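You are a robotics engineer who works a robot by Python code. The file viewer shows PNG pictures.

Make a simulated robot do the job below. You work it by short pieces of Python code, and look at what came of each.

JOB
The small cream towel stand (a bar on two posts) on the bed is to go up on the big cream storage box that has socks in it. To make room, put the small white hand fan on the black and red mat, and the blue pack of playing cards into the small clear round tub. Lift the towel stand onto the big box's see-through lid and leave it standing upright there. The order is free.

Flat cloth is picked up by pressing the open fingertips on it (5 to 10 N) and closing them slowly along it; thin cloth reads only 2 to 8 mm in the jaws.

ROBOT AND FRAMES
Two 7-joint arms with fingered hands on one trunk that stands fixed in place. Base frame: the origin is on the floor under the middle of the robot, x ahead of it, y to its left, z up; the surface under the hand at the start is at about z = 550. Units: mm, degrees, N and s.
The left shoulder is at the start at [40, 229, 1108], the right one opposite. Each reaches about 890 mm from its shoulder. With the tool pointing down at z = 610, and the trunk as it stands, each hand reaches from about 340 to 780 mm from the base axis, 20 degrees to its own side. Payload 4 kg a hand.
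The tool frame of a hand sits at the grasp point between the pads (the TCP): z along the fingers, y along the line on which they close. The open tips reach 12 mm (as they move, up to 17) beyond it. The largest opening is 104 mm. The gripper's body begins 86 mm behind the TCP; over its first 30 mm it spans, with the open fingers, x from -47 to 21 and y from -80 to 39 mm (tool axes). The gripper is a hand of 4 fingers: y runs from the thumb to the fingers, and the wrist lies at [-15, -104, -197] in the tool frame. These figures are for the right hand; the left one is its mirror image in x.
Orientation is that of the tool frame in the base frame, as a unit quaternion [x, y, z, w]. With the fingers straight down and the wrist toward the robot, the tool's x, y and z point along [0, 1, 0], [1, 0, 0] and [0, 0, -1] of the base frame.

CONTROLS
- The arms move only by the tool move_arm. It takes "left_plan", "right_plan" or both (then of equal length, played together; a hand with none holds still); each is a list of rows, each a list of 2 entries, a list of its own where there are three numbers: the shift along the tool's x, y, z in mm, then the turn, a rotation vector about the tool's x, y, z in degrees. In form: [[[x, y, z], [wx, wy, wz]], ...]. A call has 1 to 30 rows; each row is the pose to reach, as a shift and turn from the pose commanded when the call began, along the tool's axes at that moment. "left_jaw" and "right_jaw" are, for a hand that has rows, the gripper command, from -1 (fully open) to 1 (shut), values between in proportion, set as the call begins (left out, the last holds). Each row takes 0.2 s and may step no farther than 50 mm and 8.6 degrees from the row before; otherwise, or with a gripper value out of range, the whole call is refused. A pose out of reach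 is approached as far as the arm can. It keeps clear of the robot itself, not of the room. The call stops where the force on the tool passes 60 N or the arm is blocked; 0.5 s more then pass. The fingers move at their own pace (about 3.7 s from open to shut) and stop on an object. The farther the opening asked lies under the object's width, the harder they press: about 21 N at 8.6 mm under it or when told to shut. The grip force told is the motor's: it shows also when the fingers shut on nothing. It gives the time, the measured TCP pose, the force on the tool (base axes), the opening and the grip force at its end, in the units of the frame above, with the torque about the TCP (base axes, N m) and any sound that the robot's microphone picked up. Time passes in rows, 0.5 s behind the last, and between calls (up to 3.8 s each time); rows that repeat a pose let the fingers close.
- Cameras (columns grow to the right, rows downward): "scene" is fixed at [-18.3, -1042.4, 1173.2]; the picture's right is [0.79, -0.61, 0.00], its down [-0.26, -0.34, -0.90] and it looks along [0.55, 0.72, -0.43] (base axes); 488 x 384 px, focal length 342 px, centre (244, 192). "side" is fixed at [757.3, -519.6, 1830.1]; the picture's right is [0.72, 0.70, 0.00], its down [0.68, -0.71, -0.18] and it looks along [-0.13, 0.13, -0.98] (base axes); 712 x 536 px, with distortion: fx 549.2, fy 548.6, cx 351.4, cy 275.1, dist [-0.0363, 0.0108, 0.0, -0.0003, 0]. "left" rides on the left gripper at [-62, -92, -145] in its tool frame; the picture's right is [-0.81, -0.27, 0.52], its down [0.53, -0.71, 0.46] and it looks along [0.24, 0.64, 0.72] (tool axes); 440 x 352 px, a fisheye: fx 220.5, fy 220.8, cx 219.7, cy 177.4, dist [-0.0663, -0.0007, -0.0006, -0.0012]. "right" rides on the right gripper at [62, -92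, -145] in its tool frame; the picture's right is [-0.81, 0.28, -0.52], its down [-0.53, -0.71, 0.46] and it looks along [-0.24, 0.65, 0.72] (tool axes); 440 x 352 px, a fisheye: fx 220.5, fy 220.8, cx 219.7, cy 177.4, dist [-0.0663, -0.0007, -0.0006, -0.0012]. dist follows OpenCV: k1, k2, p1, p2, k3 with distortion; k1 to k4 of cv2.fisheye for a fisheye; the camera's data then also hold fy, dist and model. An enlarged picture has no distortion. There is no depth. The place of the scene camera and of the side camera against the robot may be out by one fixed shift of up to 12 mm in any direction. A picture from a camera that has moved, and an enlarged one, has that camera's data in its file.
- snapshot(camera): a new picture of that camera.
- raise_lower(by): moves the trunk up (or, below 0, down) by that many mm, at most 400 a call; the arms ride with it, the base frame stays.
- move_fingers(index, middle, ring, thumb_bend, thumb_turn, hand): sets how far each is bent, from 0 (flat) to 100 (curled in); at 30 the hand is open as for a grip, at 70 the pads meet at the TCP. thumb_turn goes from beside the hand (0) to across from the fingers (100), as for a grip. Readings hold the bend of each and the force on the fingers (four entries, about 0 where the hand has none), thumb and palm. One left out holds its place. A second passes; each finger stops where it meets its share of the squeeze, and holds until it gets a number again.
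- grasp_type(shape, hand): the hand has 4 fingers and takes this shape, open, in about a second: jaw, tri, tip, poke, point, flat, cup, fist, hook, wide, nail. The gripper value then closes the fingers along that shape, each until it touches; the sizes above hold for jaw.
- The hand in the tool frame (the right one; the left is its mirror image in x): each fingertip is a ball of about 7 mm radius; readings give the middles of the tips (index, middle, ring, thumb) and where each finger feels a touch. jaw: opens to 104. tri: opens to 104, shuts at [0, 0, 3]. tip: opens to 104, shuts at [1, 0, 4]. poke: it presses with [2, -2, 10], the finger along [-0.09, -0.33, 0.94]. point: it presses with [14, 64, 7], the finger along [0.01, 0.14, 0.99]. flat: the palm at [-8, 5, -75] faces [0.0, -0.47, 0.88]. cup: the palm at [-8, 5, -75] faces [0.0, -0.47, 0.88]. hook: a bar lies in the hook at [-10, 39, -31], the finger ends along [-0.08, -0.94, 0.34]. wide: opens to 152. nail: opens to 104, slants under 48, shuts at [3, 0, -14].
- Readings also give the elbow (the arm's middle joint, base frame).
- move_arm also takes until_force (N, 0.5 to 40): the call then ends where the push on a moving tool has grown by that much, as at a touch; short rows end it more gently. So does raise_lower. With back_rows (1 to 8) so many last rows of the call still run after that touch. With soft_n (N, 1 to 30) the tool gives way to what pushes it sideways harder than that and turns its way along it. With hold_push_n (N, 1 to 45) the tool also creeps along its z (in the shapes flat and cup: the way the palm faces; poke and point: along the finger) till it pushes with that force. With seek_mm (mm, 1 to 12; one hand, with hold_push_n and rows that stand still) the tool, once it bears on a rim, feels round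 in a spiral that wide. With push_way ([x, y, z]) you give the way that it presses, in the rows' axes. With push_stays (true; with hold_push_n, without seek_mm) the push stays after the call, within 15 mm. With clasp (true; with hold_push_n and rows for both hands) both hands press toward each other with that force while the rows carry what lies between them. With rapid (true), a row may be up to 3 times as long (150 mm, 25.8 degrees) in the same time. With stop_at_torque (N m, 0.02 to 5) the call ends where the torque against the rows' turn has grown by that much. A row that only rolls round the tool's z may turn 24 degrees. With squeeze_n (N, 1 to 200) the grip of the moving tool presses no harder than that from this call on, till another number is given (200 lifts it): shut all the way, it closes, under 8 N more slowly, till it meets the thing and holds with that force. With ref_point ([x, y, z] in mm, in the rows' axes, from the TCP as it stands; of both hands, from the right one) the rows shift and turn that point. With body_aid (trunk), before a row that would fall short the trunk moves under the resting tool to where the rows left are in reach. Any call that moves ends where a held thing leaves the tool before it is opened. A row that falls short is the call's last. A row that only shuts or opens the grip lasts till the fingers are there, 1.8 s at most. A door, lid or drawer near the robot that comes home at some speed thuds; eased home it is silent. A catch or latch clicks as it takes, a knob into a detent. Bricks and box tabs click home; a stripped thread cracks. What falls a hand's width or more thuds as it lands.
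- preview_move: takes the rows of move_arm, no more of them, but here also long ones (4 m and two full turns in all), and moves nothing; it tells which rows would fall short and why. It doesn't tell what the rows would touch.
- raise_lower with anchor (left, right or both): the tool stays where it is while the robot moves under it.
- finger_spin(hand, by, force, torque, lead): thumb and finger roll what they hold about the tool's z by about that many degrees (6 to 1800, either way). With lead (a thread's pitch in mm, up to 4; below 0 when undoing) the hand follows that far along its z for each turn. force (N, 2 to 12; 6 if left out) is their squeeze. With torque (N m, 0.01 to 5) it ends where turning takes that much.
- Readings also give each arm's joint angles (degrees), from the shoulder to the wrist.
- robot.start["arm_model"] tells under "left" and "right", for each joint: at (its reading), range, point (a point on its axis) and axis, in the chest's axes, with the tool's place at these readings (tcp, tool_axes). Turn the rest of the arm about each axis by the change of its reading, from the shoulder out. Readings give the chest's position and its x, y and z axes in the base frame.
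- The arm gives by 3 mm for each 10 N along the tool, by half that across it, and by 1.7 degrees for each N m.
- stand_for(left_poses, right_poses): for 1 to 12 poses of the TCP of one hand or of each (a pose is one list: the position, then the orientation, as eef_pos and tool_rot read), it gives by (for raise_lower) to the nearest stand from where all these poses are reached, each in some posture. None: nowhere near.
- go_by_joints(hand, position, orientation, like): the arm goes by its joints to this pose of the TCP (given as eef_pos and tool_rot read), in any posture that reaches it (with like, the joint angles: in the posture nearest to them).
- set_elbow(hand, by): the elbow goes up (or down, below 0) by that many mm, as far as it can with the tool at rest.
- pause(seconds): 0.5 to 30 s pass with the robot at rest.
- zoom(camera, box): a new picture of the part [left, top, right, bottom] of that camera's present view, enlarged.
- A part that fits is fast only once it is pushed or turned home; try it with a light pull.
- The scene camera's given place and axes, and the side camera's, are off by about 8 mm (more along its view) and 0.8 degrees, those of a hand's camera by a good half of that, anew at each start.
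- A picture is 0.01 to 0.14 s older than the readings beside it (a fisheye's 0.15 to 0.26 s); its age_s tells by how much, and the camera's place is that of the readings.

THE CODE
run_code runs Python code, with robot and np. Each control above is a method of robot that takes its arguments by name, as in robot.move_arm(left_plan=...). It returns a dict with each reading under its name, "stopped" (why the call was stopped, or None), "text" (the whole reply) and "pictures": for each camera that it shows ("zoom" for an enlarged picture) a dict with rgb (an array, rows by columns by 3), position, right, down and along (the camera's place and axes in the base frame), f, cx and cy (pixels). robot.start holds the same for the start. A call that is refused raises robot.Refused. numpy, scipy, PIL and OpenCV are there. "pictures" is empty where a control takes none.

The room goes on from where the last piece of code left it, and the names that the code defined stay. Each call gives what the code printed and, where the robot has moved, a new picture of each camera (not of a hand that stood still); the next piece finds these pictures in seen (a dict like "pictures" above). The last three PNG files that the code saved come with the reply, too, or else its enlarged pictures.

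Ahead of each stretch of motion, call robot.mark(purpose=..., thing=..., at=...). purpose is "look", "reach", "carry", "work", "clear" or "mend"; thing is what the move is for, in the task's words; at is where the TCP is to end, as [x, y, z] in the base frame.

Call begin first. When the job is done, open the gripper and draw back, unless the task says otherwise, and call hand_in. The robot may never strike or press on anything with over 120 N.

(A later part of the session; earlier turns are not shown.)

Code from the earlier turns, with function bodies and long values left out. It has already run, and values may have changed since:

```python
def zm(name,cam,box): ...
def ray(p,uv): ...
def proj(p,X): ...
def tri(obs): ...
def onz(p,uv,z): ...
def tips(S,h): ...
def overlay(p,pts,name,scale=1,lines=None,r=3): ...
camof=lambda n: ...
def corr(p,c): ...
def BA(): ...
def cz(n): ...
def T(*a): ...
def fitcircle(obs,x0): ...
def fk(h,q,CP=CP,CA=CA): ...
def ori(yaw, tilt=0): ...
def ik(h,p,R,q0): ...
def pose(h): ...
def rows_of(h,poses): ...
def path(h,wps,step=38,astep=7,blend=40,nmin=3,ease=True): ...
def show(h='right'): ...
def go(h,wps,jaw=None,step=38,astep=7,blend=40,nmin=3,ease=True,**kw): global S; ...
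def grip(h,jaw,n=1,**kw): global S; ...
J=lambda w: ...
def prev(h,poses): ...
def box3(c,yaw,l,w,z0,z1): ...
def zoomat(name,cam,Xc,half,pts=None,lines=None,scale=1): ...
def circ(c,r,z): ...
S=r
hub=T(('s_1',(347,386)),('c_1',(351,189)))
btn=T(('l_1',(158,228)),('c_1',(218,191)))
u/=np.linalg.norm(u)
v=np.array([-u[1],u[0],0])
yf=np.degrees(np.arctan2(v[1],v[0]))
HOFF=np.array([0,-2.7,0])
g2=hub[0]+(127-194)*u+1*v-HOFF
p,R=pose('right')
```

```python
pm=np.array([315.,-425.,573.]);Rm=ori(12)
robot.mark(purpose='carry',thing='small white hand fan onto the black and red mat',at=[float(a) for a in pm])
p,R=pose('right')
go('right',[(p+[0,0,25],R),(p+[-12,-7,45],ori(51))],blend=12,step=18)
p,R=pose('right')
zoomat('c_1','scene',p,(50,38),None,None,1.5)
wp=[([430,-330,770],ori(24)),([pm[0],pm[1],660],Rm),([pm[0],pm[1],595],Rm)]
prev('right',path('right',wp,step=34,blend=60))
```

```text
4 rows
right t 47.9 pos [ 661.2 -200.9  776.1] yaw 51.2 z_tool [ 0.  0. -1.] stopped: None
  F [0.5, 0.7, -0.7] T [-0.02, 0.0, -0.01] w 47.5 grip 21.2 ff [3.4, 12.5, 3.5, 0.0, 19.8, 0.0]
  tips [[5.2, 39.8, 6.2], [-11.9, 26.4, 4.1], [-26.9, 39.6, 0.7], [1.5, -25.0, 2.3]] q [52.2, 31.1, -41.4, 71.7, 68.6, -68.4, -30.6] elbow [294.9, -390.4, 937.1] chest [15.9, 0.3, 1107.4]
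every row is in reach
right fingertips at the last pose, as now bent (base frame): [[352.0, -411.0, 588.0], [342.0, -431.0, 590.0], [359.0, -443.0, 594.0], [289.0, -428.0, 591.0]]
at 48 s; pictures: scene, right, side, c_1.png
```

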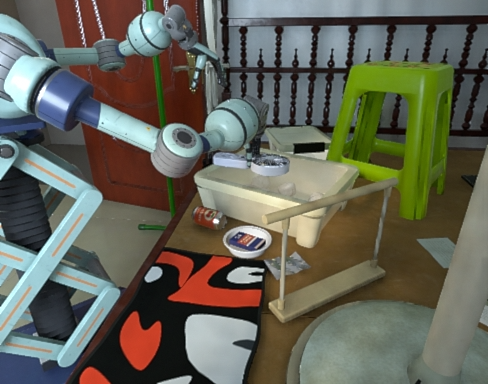

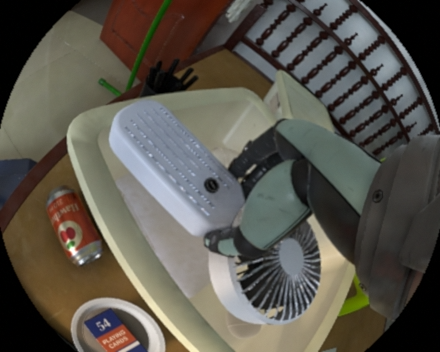

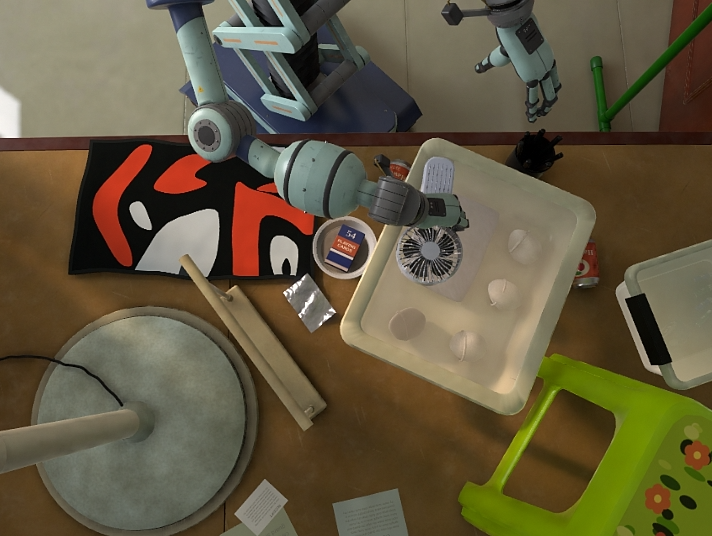

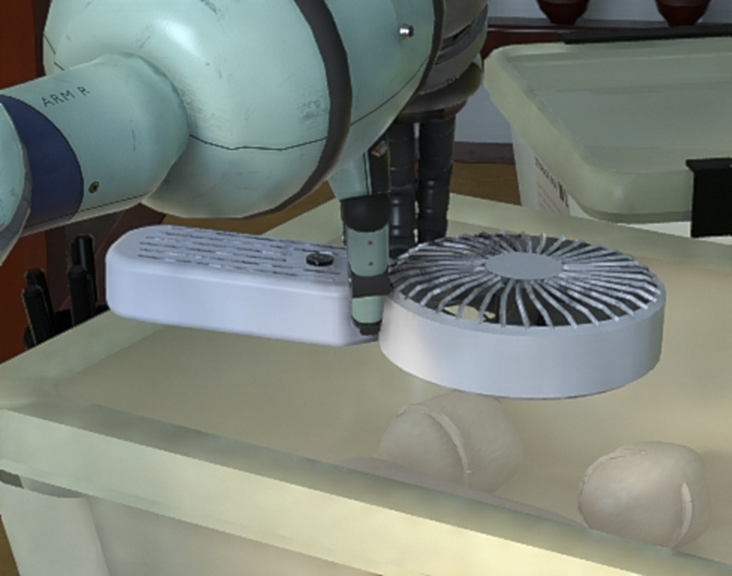

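```python
go('right',wp,step=34,blend=60)
if not S['stopped']:
    go('right',[([pm[0],pm[1],566],Rm)],step=4,ease=False,until_force=4)
p,R=pose('right')
zoomat('c_1','scene',p,(70,54),None,None,1.5)
zoomat('s_1','side',p,(110,83),None,None,1)
```

```text
18 rows
right t 52.0 pos [ 314.8 -424.4  591.8] yaw 11.8 z_tool [-0.008 -0.004 -1.   ] stopped: None
  F [-0.3, 0.0, -1.5] T [0.0, 0.01, -0.01] w 46.8 grip 20.9 ff [2.8, 16.8, 5.6, 0.0, 20.6, 0.1]
  tips [[5.8, 39.0, 4.9], [-10.6, 24.4, 4.7], [-26.9, 41.2, 0.0], [0.5, -26.3, 2.7]] q [-11.7, 83.7, -47.5, 111.2, -16.9, -19.3, 91.6] elbow [45.7, -569.6, 1042.3] chest [14.3, -0.7, 1107.6]
7 rows
right t 53.8 pos [ 312.9 -425.1  579. ] yaw 11.6 z_tool [ 0.003 -0.005 -1.   ] stopped: stopped in row 6 (right hand): the force on the tool changed by as much as was asked; the commanded pose now lies on the row's line, as far along as the tool got
  F [-0.2, 1.2, 0.3] T [-0.21, 0.0, -0.06] w 46.8 grip 20.8 ff [3.0, 18.8, 6.7, 0.0, 22.7, 0.1]
  tips [[5.8, 39.0, 4.9], [-10.9, 25.7, 4.1], [-26.9, 41.2, 0.0], [0.5, -26.3, 2.7]] q [-13.3, 81.2, -46.2, 108.9, -19.7, -18.9, 92.2] elbow [44.6, -565.5, 1032.0] chest [14.1, -0.4, 1107.5]
at 54 s; pictures: scene, right, side, c_1.png, s_1.png
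```

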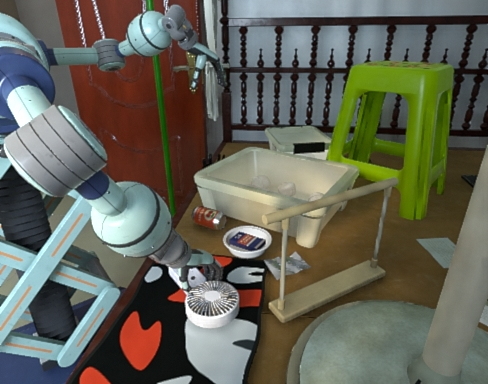

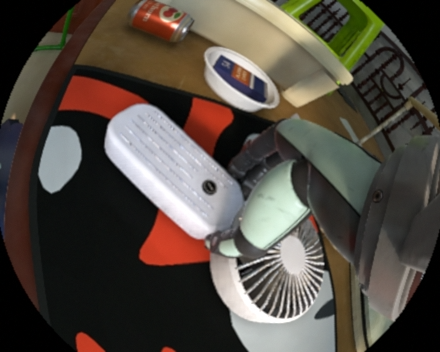

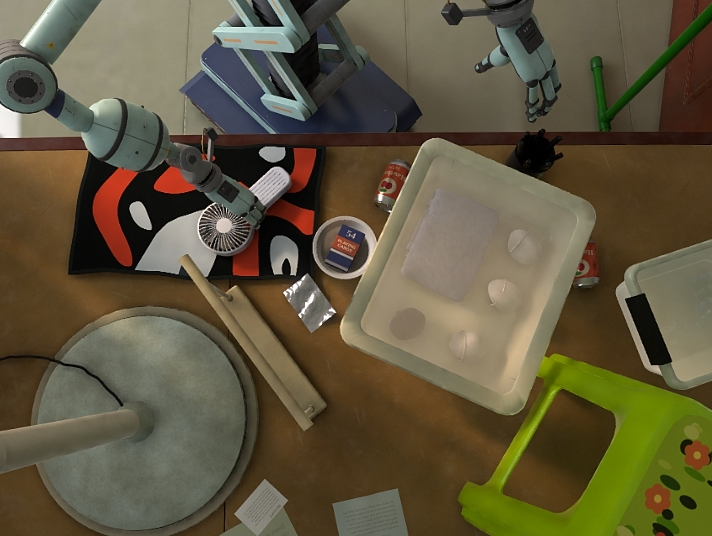

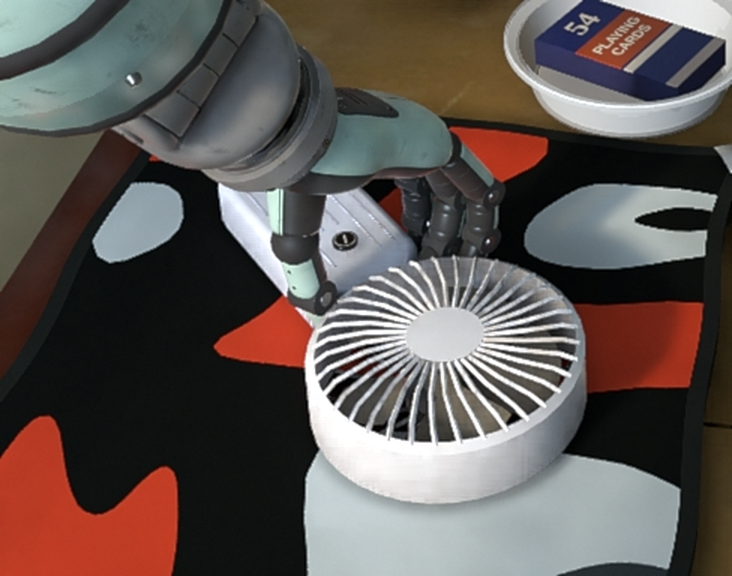

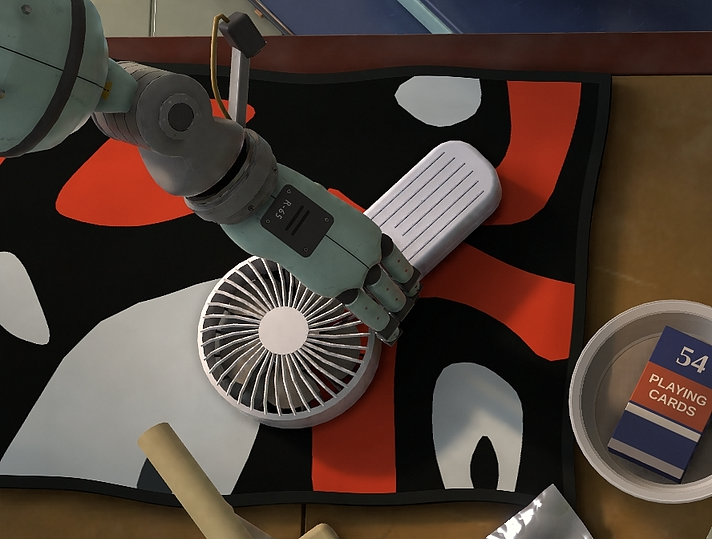

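```python
p,R=pose('right')
robot.mark(purpose='clear',thing='small white hand fan',at=[325.,-425.,660.])
grip('right',J(92),n=1)
go('right',[(p+[0,0,40],R),([325,-425,660],ori(10))],blend=20,step=35)
b0=np.array([385.0,-596.3,829.6]);b1=np.array([768.,-652.3,829.4]);ub=(b1-b0)/np.linalg.norm(b1-b0)
yb=np.degrees(np.arctan2(ub[1],ub[0]));TILT=15
gb=b0+ub*(591.5-b0[0])/ub[0];Rb=ori(yb-90,TILT);zb=Rb.as_matrix()[:,2]
gs=gb-HOFF+1.5*zb;print(yb,gb,gs,zb)
wp=[([490,-450,850],ori(-40,5)),(gs-85*zb,ori(yb-87,TILT)),(gs-40*zb,Rb)]
ps=path('right',wp,step=40,astep=7.5,blend=50);print(len(ps))
prev('right',ps)
prev('right',wp+[(gs,Rb),(gs+[0,0,200],Rb),([700,-420,1030],ori(-40,TILT)),([782,-211,1025],ori(19.6,TILT)),([782,-211,988],ori(19.6,TILT))])
def segd(P,a,b):
    t=np.clip((P-a)@(b-a)/((b-a)@(b-a)),0,1);return np.linalg.norm(P-a-np.outer(t,b-a),axis=1)
q=S['right_joint angles']
for pp,RR in ps:
    q,e=ik('right',pp-[14,0,-5],RR,q);pts=fk('right',q)[2]+[14,0,-5]
    hp=pp+RR.apply(np.array([[6,59,3],[-28,60,0],[0,-60,2],[-30,65,-40],[62,-92,-145]]))
    print(pp.round(),q.round(),round(e,1),'bar-hand',segd(hp,b0,b1).min().round(),'bar-forearm',segd(np.linspace(pts[3],pts[5],9),b0,b1).min().round())
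zoomat('s_1','side',pm,(110,83),None,None,1)
```

```text
right t 55.7 pos [ 313.4 -426.1  578.2] yaw 11.8 z_tool [ 0.    -0.003 -1.   ] stopped: None
  F [0.4, -1.1, 0.4] T [0.02, 0.01, 0.02] w 97.1 grip 0.1 ff [0.0, 0.1, 0.1, 0.0, 0.0, 0.1]
  tips [[6.7, 58.4, 2.4], [-11.4, 52.9, 4.1], [-27.9, 60.3, -0.4], [0.1, -54.0, 3.0]] q [-13.5, 81.2, -45.9, 108.7, -20.1, -18.4, 92.6] elbow [42.4, -565.4, 1031.3] chest [14.2, -0.6, 1107.5]
4 rows
right t 57.1 pos [ 324.6 -424.4  660. ] yaw 10.3 z_tool [-0.001 -0.004 -1.   ] stopped: None
  F [-0.4, -0.3, -1.0] T [0.03, 0.02, 0.01] w 93.7 grip 0.0 ff [0.0, 0.0, 0.0, 0.1, 0.1, 0.1]
  tips [[5.9, 53.3, 4.2], [-11.4, 52.9, 4.1], [-27.3, 54.0, -0.3], [0.1, -54.0, 3.0]] q [-10.3, 95.3, -47.4, 121.1, -14.8, -22.1, 98.4] elbow [61.5, -573.1, 1115.6] chest [14.2, -0.7, 1107.5]
-8.318505772883832 [ 591.5        -626.49321149  829.4921671 ] [ 591.44383272 -624.17735555  828.04327836] [-0.03744485 -0.25609604 -0.96592583]
18
every row is in reach
right fingertips at the last pose, as now bent (base frame): [[589.0, -669.0, 877.0], [572.0, -666.0, 876.0], [556.0, -664.0, 880.0], [599.0, -565.0, 851.0]]
every row is in reach
right fingertips at the last pose, as now bent (base frame): [[827.0, -192.0, 1005.0], [833.0, -208.0, 1005.0], [838.0, -223.0, 1009.0], [732.0, -232.0, 977.0]]
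[ 332. -426.  669.] [-11.  97. -46. 123. -10. -24.  97.] 0.0 bar-hand 193.0 bar-forearm 213.0
[ 348. -428.  687.] [-11.  98. -43. 124.  -3. -28.  96.] 0.0 bar-hand 177.0 bar-forearm 213.0
[ 372. -432.  714.] [-10.  99. -38. 127.   7. -34.  94.] 0.0 bar-hand 155.0 bar-forearm 216.0
[ 395. -435.  741.] [ -9.  99. -32. 128.  17. -41.  92.] 0.0 bar-hand 136.0 bar-forearm 224.0
[ 419. -439.  768.] [ -8.  96. -25. 128.  26. -49.  88.] 0.0 bar-hand 122.0 bar-forearm 237.0
[ 442. -443.  795.] [ -2.  89. -21. 127.  33. -62.  82.] 0.0 bar-hand 114.0 bar-forearm 253.0
[ 466. -447.  822.] [  9.  80. -20. 125.  35. -75.  78.] 0.0 bar-hand 110.0 bar-forearm 263.0
[ 486. -455.  843.] [ 18.  73. -22. 122.  34. -86.  76.] 0.0 bar-hand 101.0 bar-forearm 261.0
[ 503. -469.  857.] [ 25.  68. -24. 118.  31. -94.  76.] 0.0 bar-hand 90.0 bar-forearm 253.0
[ 516. -489.  865.] [ 30.  65. -25. 113.  27. -99.  77.] 0.0 bar-hand 77.0 bar-forearm 244.0
[ 530. -508.  873.] [  34.   61.  -27.  108.   23. -103.   78.] 0.0 bar-hand 69.0 bar-forearm 234.0
[ 543. -528.  881.] [  39.   58.  -29.  102.   19. -106.   79.] 0.0 bar-hand 67.0 bar-forearm 227.0
[ 557. -547.  888.] [  44.   55.  -31.   95.   15. -109.   79.] 0.0 bar-hand 71.0 bar-forearm 221.0
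[ 570. -567.  896.] [  49.   52.  -33.   86.   10. -110.   80.] 0.0 bar-hand 77.0 bar-forearm 219.0
[ 584. -586.  904.] [  55.   48.  -35.   77.    6. -111.   82.] 0.0 bar-hand 87.0 bar-forearm 223.0
[ 593. -603.  900.] [  59.   45.  -37.   67.    2. -110.   84.] 0.0 bar-hand 90.0 bar-forearm 227.0
[ 593. -611.  879.] [  58.   44.  -37.   64.    2. -108.   86.] 0.0 bar-hand 75.0 bar-forearm 220.0
[ 593. -614.  867.] [  57.   44.  -37.   62.    2. -106.   87.] 0.0 bar-hand 67.0 bar-forearm 217.0
at 57 s; pictures: scene, right, side, s_1.png
```

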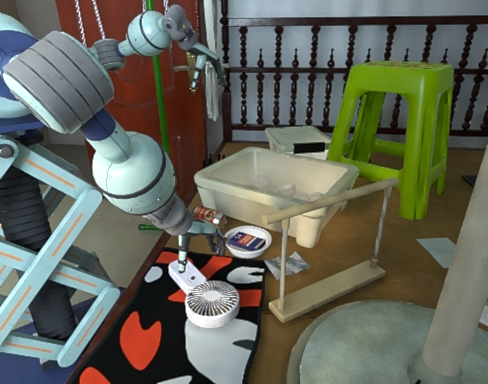

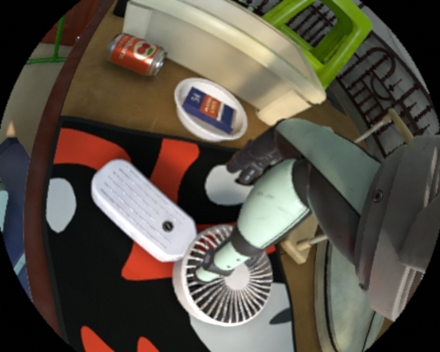

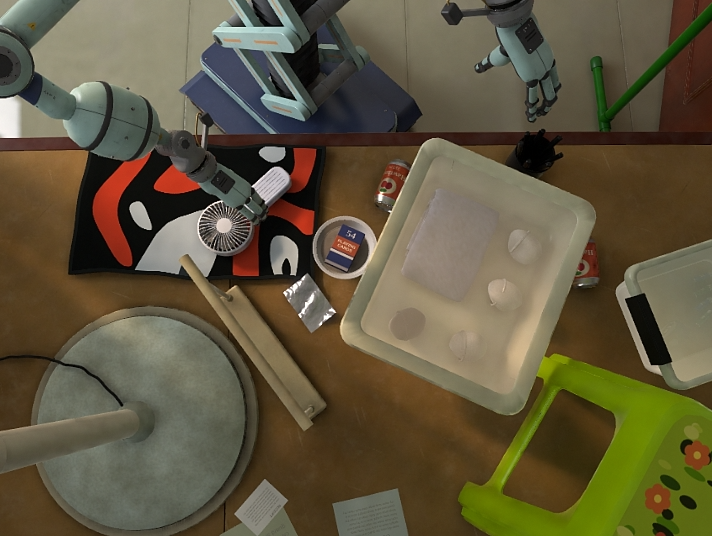

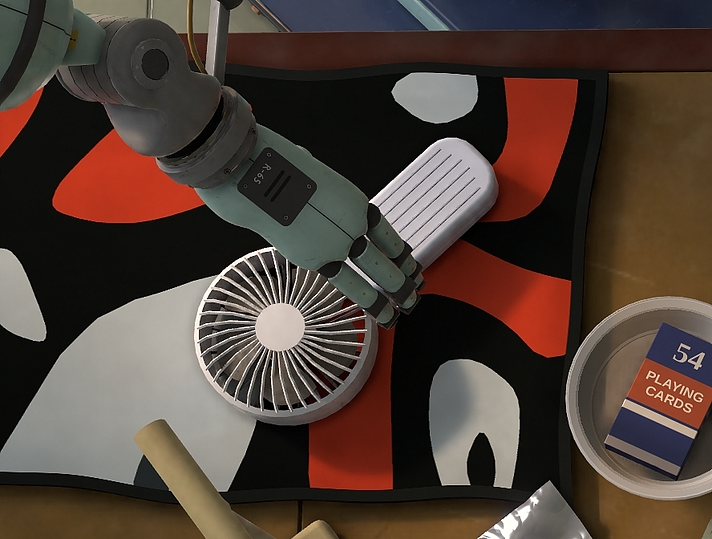

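```python
robot.mark(purpose='clear',thing='room over the big box for the towel stand',at=[540.,160.,1005.])
go('left',[([540,160,1005],ori(0))],step=45)
robot.mark(purpose='reach',thing='small cream towel stand',at=[float(a) for a in gs])
go('right',wp,step=40,astep=7.5,blend=50,jaw=J(62))
LS=[np.array([b0,b1])]+box3([592.6,-626.7],yb,346,62,551,571)
zoomat('r_1','right',gb,90,tips(S,'right'),[np.linspace(gb-80*ub,gb+80*ub,9)],1.5)
zoomat('c_1','scene',gb+[0,0,20],(80,60),tips(S,'right'),LS,1.5)
zoomat('s_1','side',gb,(130,100),tips(S,'right'),LS,1)
```

```text
7 rows
left t 59.5 pos [ 538.3  160.1 1005.4] yaw 0.0 z_tool [ 0.     0.003 -1.   ] stopped: None
  F [0.1, 0.1, -0.3] T [-0.02, 0.04, 0.03] w 103.6 grip 0.0 ff [0.0, 0.0, 0.1, 0.0, 0.0, 0.0]
  tips [[-6.1, 58.0, 3.0], [10.8, 59.1, 4.4], [28.7, 59.7, -0.3], [-0.5, -59.0, 2.4]] q [79.8, 42.1, -58.8, 117.5, 57.6, -100.8, 62.6] elbow [310.3, 441.2, 1073.7] chest [14.2, 0.7, 1106.1]
18 rows
right t 63.6 pos [ 590.3 -617.   868.2] yaw -98.7 z_tool [-0.031 -0.252 -0.967] stopped: None
  F [0.7, -0.6, -0.4] T [0.03, 0.01, -0.01] w 61.7 grip 0.1 ff [0.0, 0.1, 0.0, 0.0, 0.0, 0.0]
  tips [[5.8, 38.3, 4.4], [-9.9, 37.7, 4.2], [-28.0, 39.0, -0.5], [-0.4, -39.3, 2.5]] q [56.2, 43.2, -33.1, 62.5, -0.7, -106.4, 86.2] elbow [272.0, -452.7, 982.2] chest [15.2, -0.1, 1105.7]
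at 64 s; pictures: scene, right, left, side, r_1.png, c_1.png, s_1.png
```

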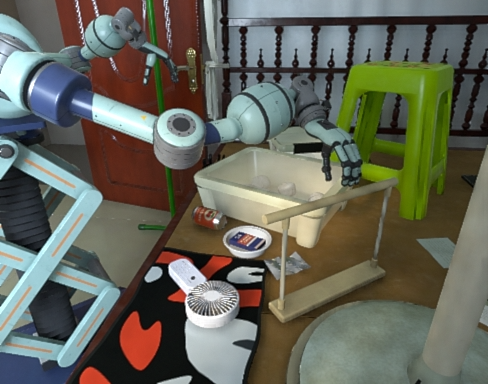

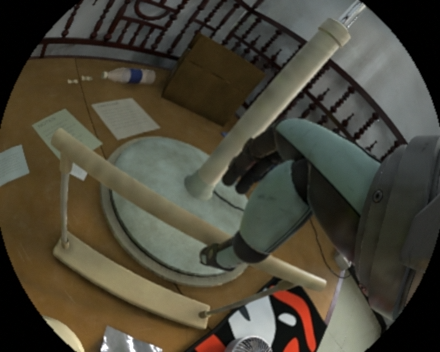

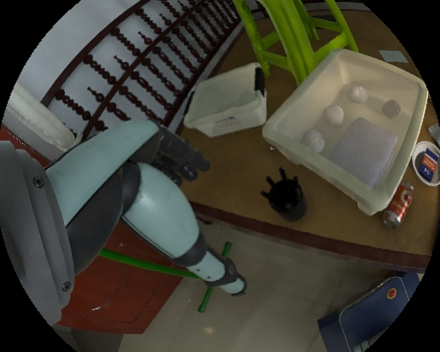

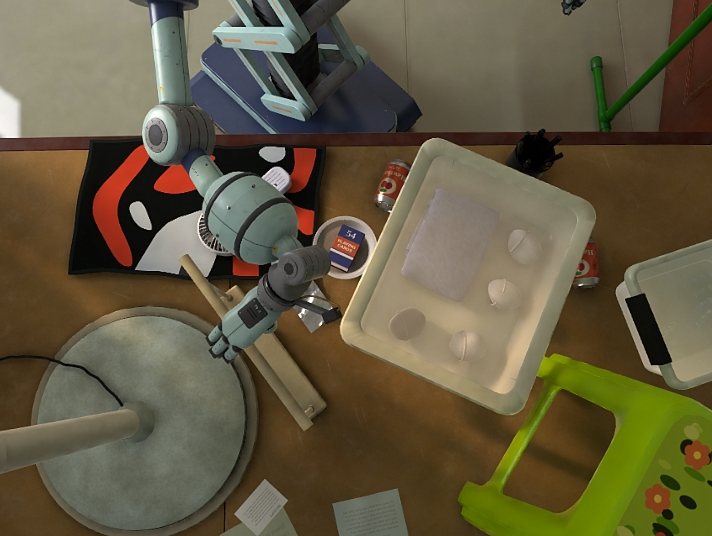

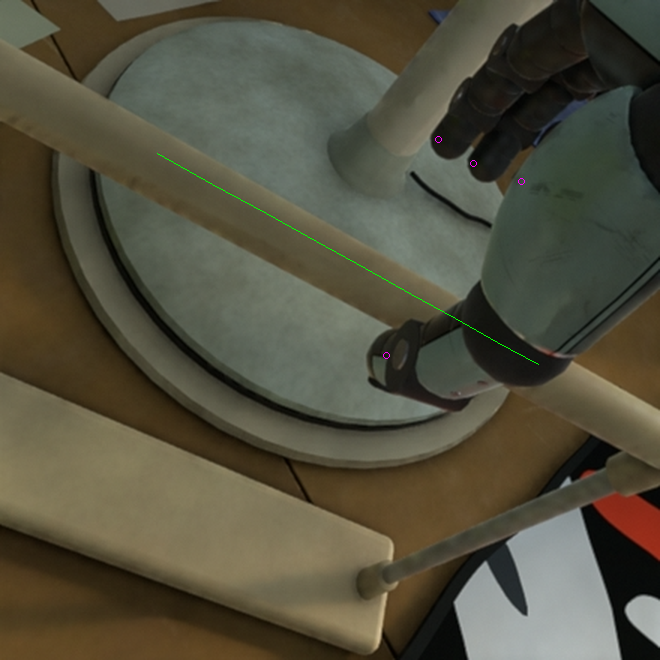

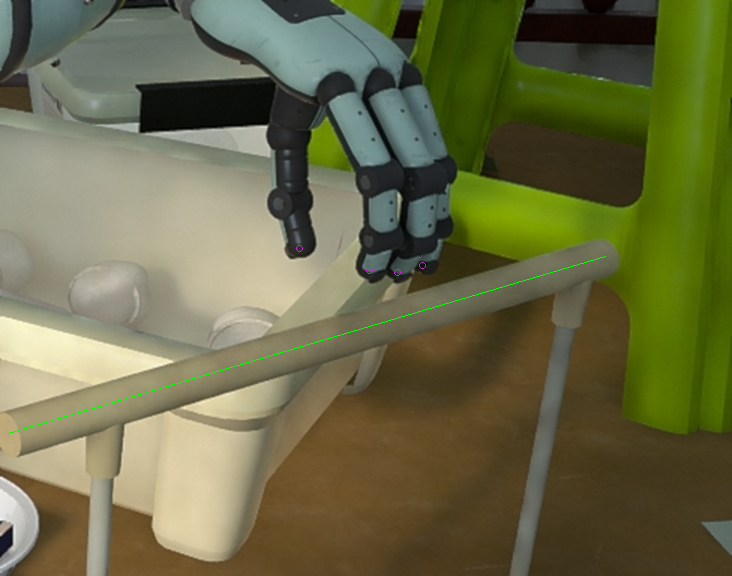

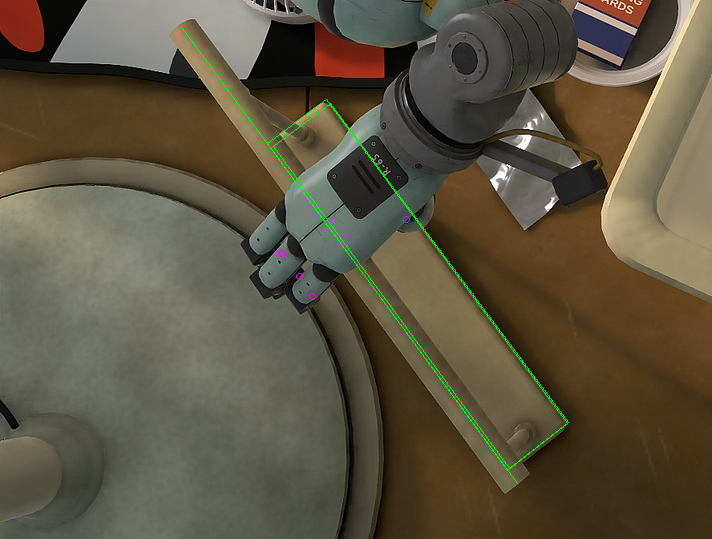

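```python
go('right',[(gs+[0,0.5,-0.5],Rb)],step=16,until_force=4)
p,R=pose('right');print('bar in tool',R.inv().apply(gb-p-HOFF))
if not S['stopped']:
    grip('right',1,n=2,squeeze_n=200)
    print(S.get('right_touch'))
p,R=pose('right');print('bar in tool',R.inv().apply(gb-p-HOFF))
zoomat('r_1','right',gb,70,None,None,1.5)
zoomat('c_1','scene',gb+[0,0,20],(40,30),tips(S,'right'),LS,1.5)
zoomat('s_1','side',gb,(130,100),tips(S,'right'),LS,1)
```

```text
4 rows
right t 65.7 pos [ 592.4 -623.8  827.5] yaw -98.0 z_tool [-0.037 -0.248 -0.968] stopped: None
  F [-0.5, 0.4, 1.5] T [0.02, 0.01, 0.01] w 61.7 grip 0.1 ff [0.0, 0.0, 0.0, 0.0, 0.0, 0.0]
  tips [[5.8, 38.3, 4.4], [-9.9, 37.7, 4.2], [-28.0, 39.0, -0.5], [-0.4, -39.3, 2.5]] q [54.4, 42.3, -34.9, 57.8, 0.5, -101.1, 88.8] elbow [272.0, -448.4, 975.7] chest [14.8, 0.5, 1106.9]
bar in tool [-0.89700237  0.6134176  -1.89680822]
right t 69.0 pos [ 592.5 -623.3  827.3] yaw -97.9 z_tool [-0.039 -0.248 -0.968] stopped: None
  F [0.1, -0.4, 0.7] T [-0.01, 0.04, 0.13] w 14.6 grip 20.7 ff [11.0, 5.7, 5.1, 0.0, 20.8, 0.1]
  tips [[6.3, 12.0, 3.9], [-12.0, 13.1, 2.8], [-28.5, 12.6, 1.2], [0.0, -17.5, 2.6]] q [54.2, 42.5, -34.8, 58.3, 0.6, -101.2, 88.8] elbow [271.1, -449.9, 970.5] chest [14.7, 0.6, 1106.9]
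[[7.4, 7.8, 3.6], [-11.9, 8.2, 2.7], [-28.1, 8.1, 0.9], [0.2, -13.2, 2.2]]
bar in tool [-0.93117332  1.15636325 -1.96076374]
at 69 s; pictures: scene, right, side, r_1.png, c_1.png, s_1.png
```

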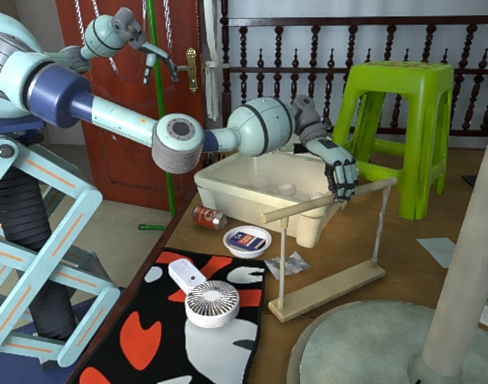

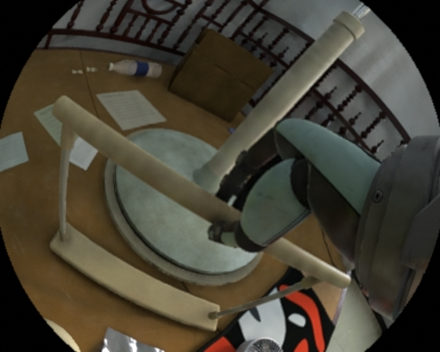

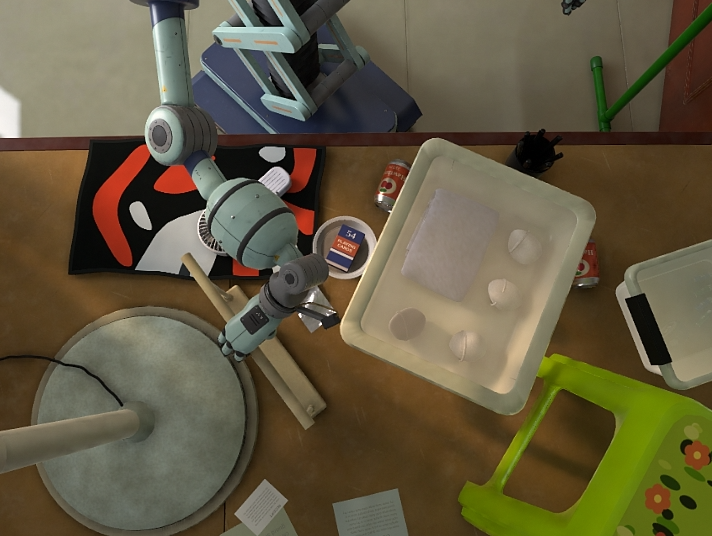

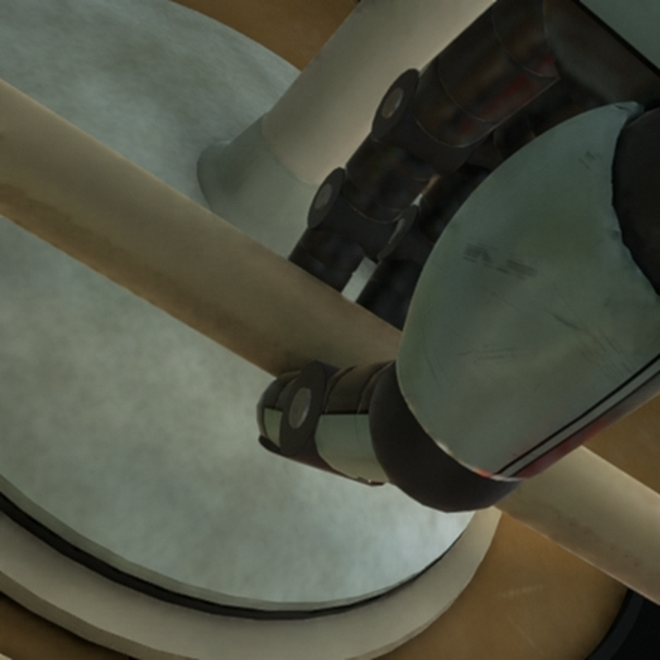

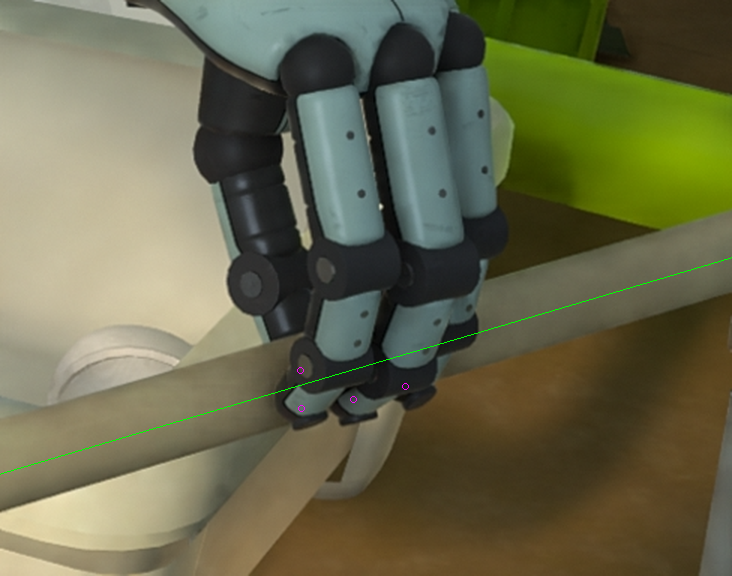

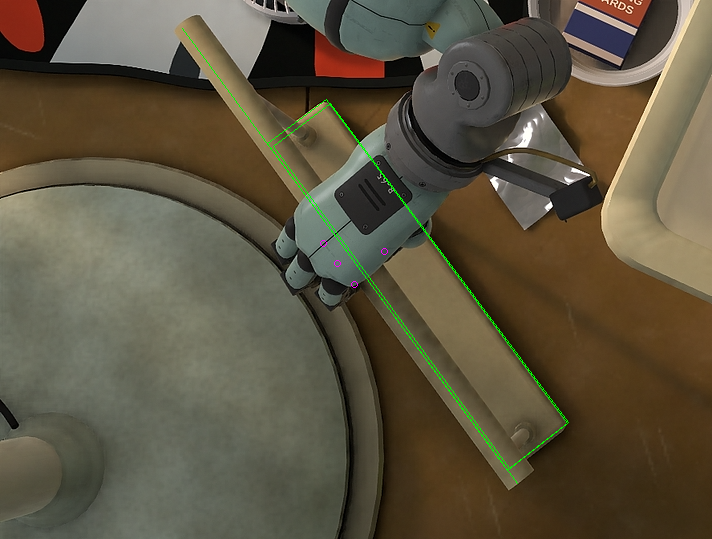

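```python
p,R=pose('right');zgrasp=p[2]
pl=np.array([783.,-209.,zgrasp+162]);Rl=ori(19.6,TILT)
robot.mark(purpose='carry',thing="small cream towel stand onto the big box's lid",at=[float(a) for a in pl])
go('right',[(p+[0,0,35],R)],step=14)
print(S.get('right_touch'))
p,R=pose('right');dz=p[2]-zgrasp
LS2=[l+[0,3,dz] for l in LS]
zoomat('r_1','right',gb+[0,0,dz],70,None,None,1.5)
zoomat('c_1','scene',gb+[0,0,-100],(115,90),None,LS2,1.5)
wp=[([p[0],p[1],1035],R),([700,-415,1035],ori(-40,TILT)),([pl[0],pl[1],1030],Rl),([pl[0],pl[1],pl[2]+20],Rl)]
ps=path('right',wp,step=36,astep=6,blend=22);print(len(ps))
for a,b in ps: print(a.round())
prev('right',ps[:30])
```

```text
4 rows
right t 70.1 pos [ 592.9 -623.6  861.1] yaw -98.2 z_tool [-0.034 -0.252 -0.967] stopped: None
  F [0.5, -0.9, -3.3] T [-0.02, -0.01, 0.01] w 14.0 grip 20.6 ff [12.3, 4.6, 2.7, 0.0, 20.5, 0.0]
  tips [[6.5, 13.3, 4.4], [-12.3, 11.5, 2.6], [-28.2, 11.3, 0.6], [1.8, -17.4, 2.4]] q [56.4, 43.4, -34.2, 60.7, 0.2, -104.6, 86.5] elbow [272.3, -450.8, 986.6] chest [15.1, 0.2, 1106.9]
[[7.1, 9.3, 3.5], [-10.7, 7.1, 2.8], [-26.5, 6.3, 0.9], [1.3, -13.0, 2.4]]
28
[ 593. -624.  873.]
[ 593. -624.  896.]
[ 593. -624.  930.]
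[ 593. -624.  965.]
[ 593. -624. 1000.]
[ 595. -620. 1029.]
[ 603. -603. 1035.]
[ 614. -583. 1035.]
[ 625. -562. 1035.]
[ 635. -541. 1035.]
[ 646. -520. 1035.]
[ 657. -500. 1035.]
[ 667. -479. 1035.]
[ 678. -458. 1035.]
[ 688. -438. 1035.]
[ 699. -417. 1035.]
[ 707. -397. 1035.]
[ 715. -377. 1034.]
[ 723. -357. 1034.]
[ 731. -337. 1033.]
[ 740. -317. 1033.]
[ 748. -297. 1032.]
[ 756. -277. 1032.]
[ 764. -257. 1031.]
[ 772. -237. 1031.]
[ 780. -217. 1030.]
[ 783. -209. 1021.]
[ 783. -209. 1009.]
every row is in reach
right fingertips at the last pose, as now bent (base frame): [[792.0, -197.0, 1010.0], [798.0, -215.0, 1011.0], [801.0, -231.0, 1013.0], [767.0, -212.0, 1003.0]]
at 70 s; pictures: scene, right, side, r_1.png, c_1.png
```

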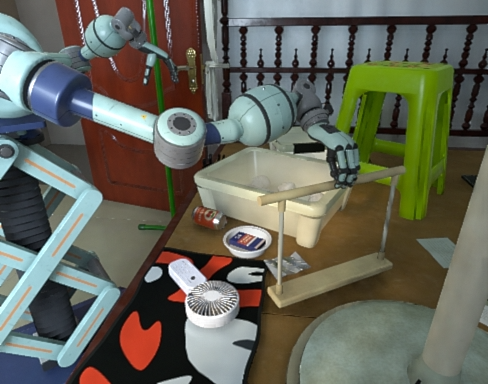

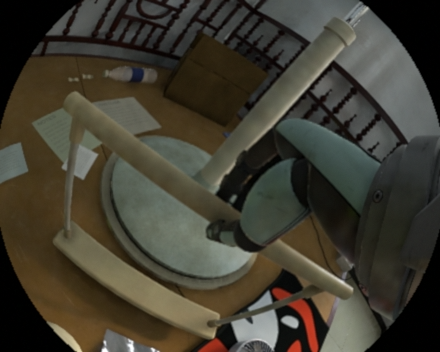

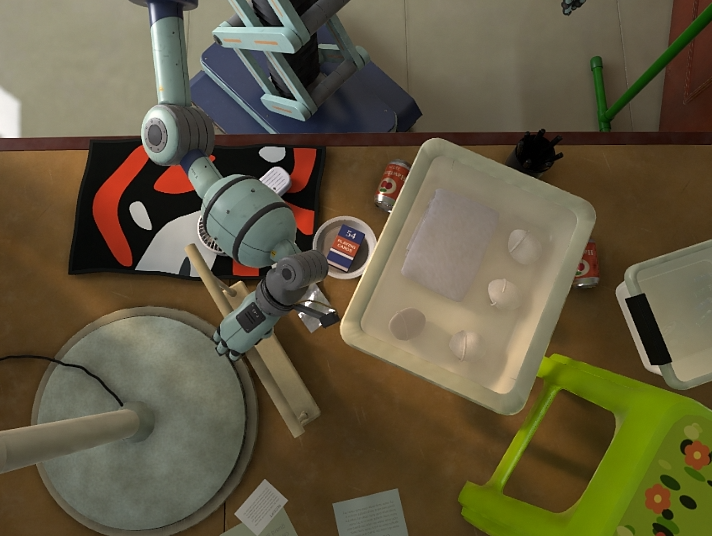

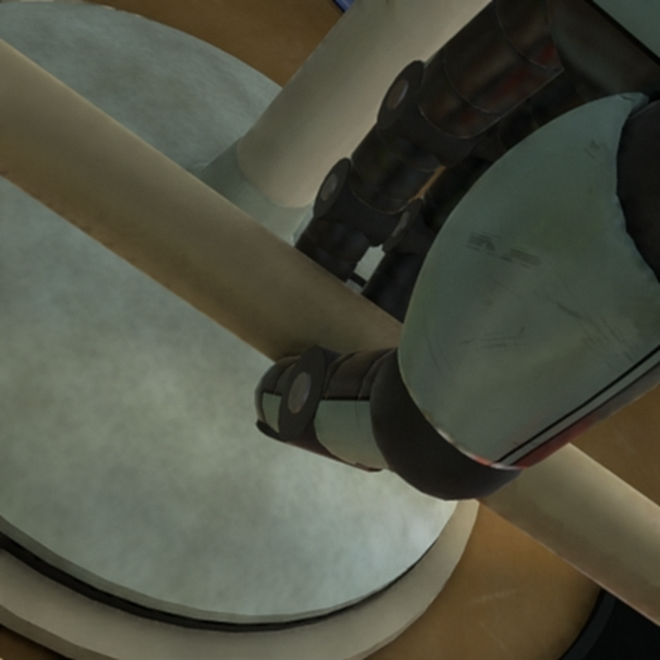

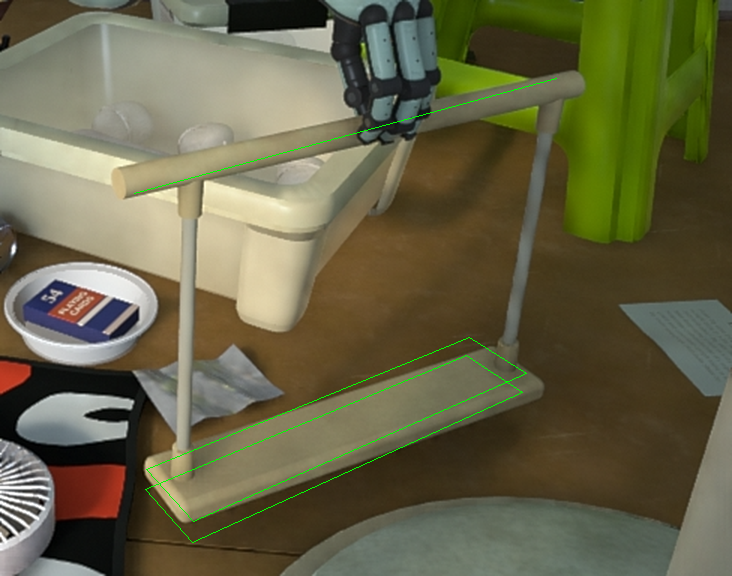

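```python
Rl=ori(22,TILT)
wp=[([p[0],p[1],1035],R),([700,-415,1035],ori(-39,TILT)),([pl[0],pl[1],1030],Rl),([pl[0],pl[1],pl[2]+20],Rl)]
go('right',wp,step=36,astep=6,blend=22)
print(S.get('right_touch'))
p,R=pose('right')
zoomat('s_1','side',p+[0,0,-200],(170,150),None,None,1)
zoomat('c_1','scene',p+[0,0,-150],(105,82),None,None,1)
zoomat('l_1','left',p+[0,0,-200],(55,75),None,None,1)
```

```text
28 rows
right t 76.5 pos [ 782.9 -208.1 1008.3] yaw 22.0 z_tool [ 0.236  0.094 -0.967] stopped: None
  F [-0.6, -0.6, -3.5] T [0.05, 0.03, -0.01] w 13.1 grip 20.8 ff [11.7, 4.1, 4.3, 0.0, 21.2, 0.1]
  tips [[6.2, 11.5, 3.8], [-10.0, 13.3, 3.6], [-26.6, 10.5, -0.9], [0.7, -17.6, 3.2]] q [73.5, 23.4, -35.3, 61.8, 51.0, -68.1, -3.0] elbow [355.9, -351.3, 1038.7] chest [16.2, 0.1, 1107.7]
[[6.7, 8.4, 3.6], [-10.7, 6.8, 3.2], [-26.1, 6.1, 0.9], [1.4, -12.6, 2.0]]
at 77 s; pictures: scene, right, side, s_1.png, c_1.png, l_1.png
```

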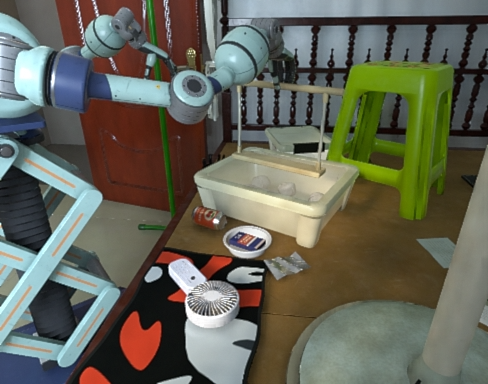

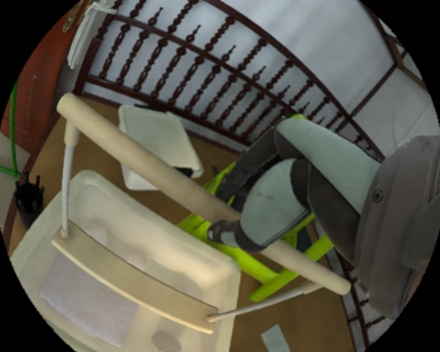

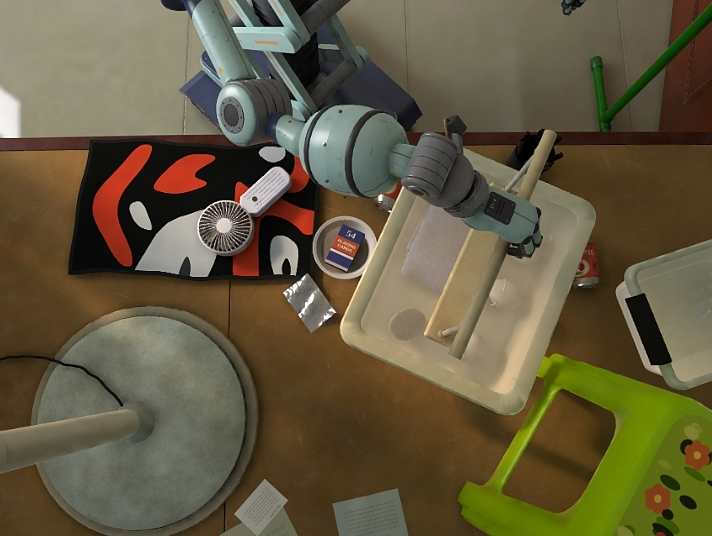

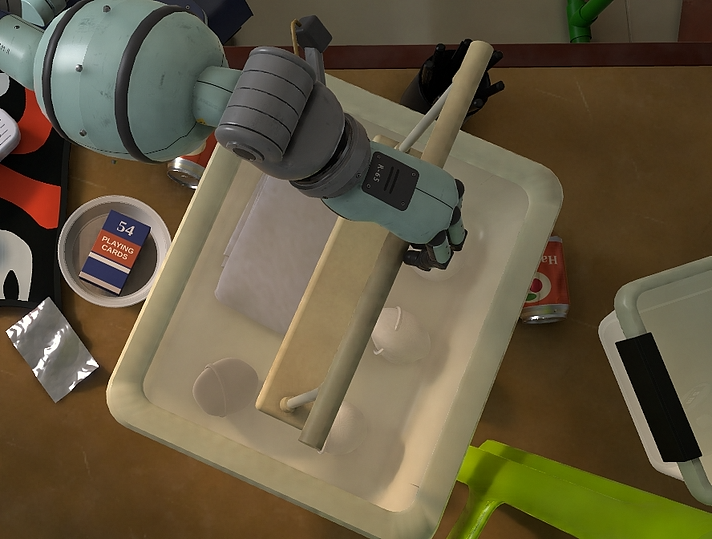

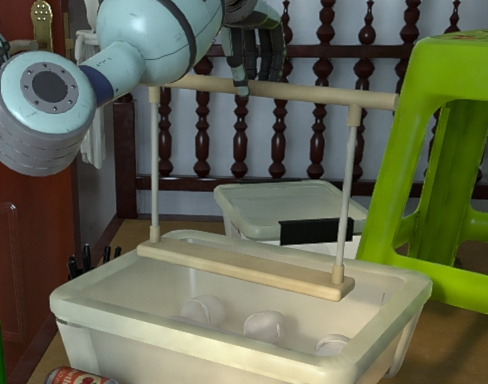

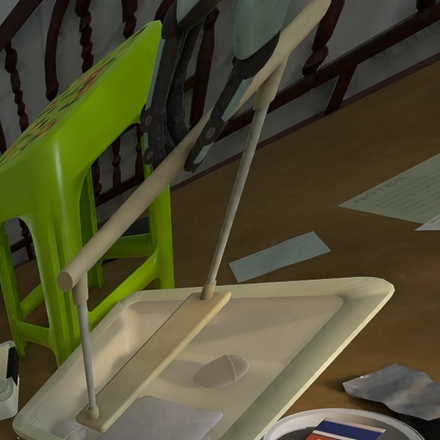

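```python
s0=T(('s_1',(291,403)),('c_1',(339,266)),('l_1',(210,284)));s1=T(('c_1',(155,226)),('l_1',(93,406)))
e0=T(('s_1',(311,444)),('c_1',(399,102)));e1=T(('s_1',(483,46)),('l_1',(65,282)))
print(s0,s1,e0,e1)
mid=(s0[0]+s1[0])/2;ua=(e1[0]-e0[0]);ua/=np.linalg.norm(ua);top=e0[0]+209*ua
print('base mid',mid,'bar over it',top,'dir',np.degrees(np.arctan2(ua[1],ua[0])),'lean',np.degrees(np.arctan2(top[:2]-mid[:2],top[2]-mid[2])))
```

```text
(array([ 832.2, -354.4,  776.5]), [0.7, 0.7, 1.0]) (array([731.4, -58.2, 782.5]), [1.8, 1.8]) (array([ 850.2, -407.5, 1006.7]), [2.1, 2.1]) (array([ 721.4,  -41.5, 1011.7]), [2.1, 2.1])
base mid [ 781.8 -206.3  779.5] bar over it [ 780.82671029 -210.36782584 1009.39306249] dir 109.38761118682024 lean [-0.24256956 -1.01371016]
at 77 s; pictures: none, as the robot has not moved
```

```python
p,R=pose('right')
go('right',[(p+[0,1,-25],R)],step=3,ease=False,until_force=5.5)
p,R=pose('right')
zoomat('c_1','scene',p+[0,0,-150],(105,82),None,box3(mid,109,346,62,712.5,732.5),1.5)
zoomat('l_1','left',p+[0,0,-230],(55,75),None,None,1.5)
```

```text
9 rows
right t 78.6 pos [ 782.7 -207.3  987. ] yaw 21.9 z_tool [ 0.24   0.096 -0.966] stopped: None
  F [0.8, 0.0, 0.2] T [-0.01, -0.02, -0.01] w 13.1 grip 21.5 ff [12.1, 4.2, 4.9, 0.0, 21.1, 0.0]
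  tips [[6.2, 11.5, 3.8], [-10.0, 13.3, 3.6], [-26.6, 10.5, -0.9], [0.7, -17.6, 3.2]] q [70.9, 23.6, -35.2, 62.8, 50.4, -66.1, -3.0] elbow [352.5, -350.2, 1028.0] chest [15.8, 0.2, 1107.7]
at 79 s; pictures: scene, right, side, c_1.png, l_1.png
```

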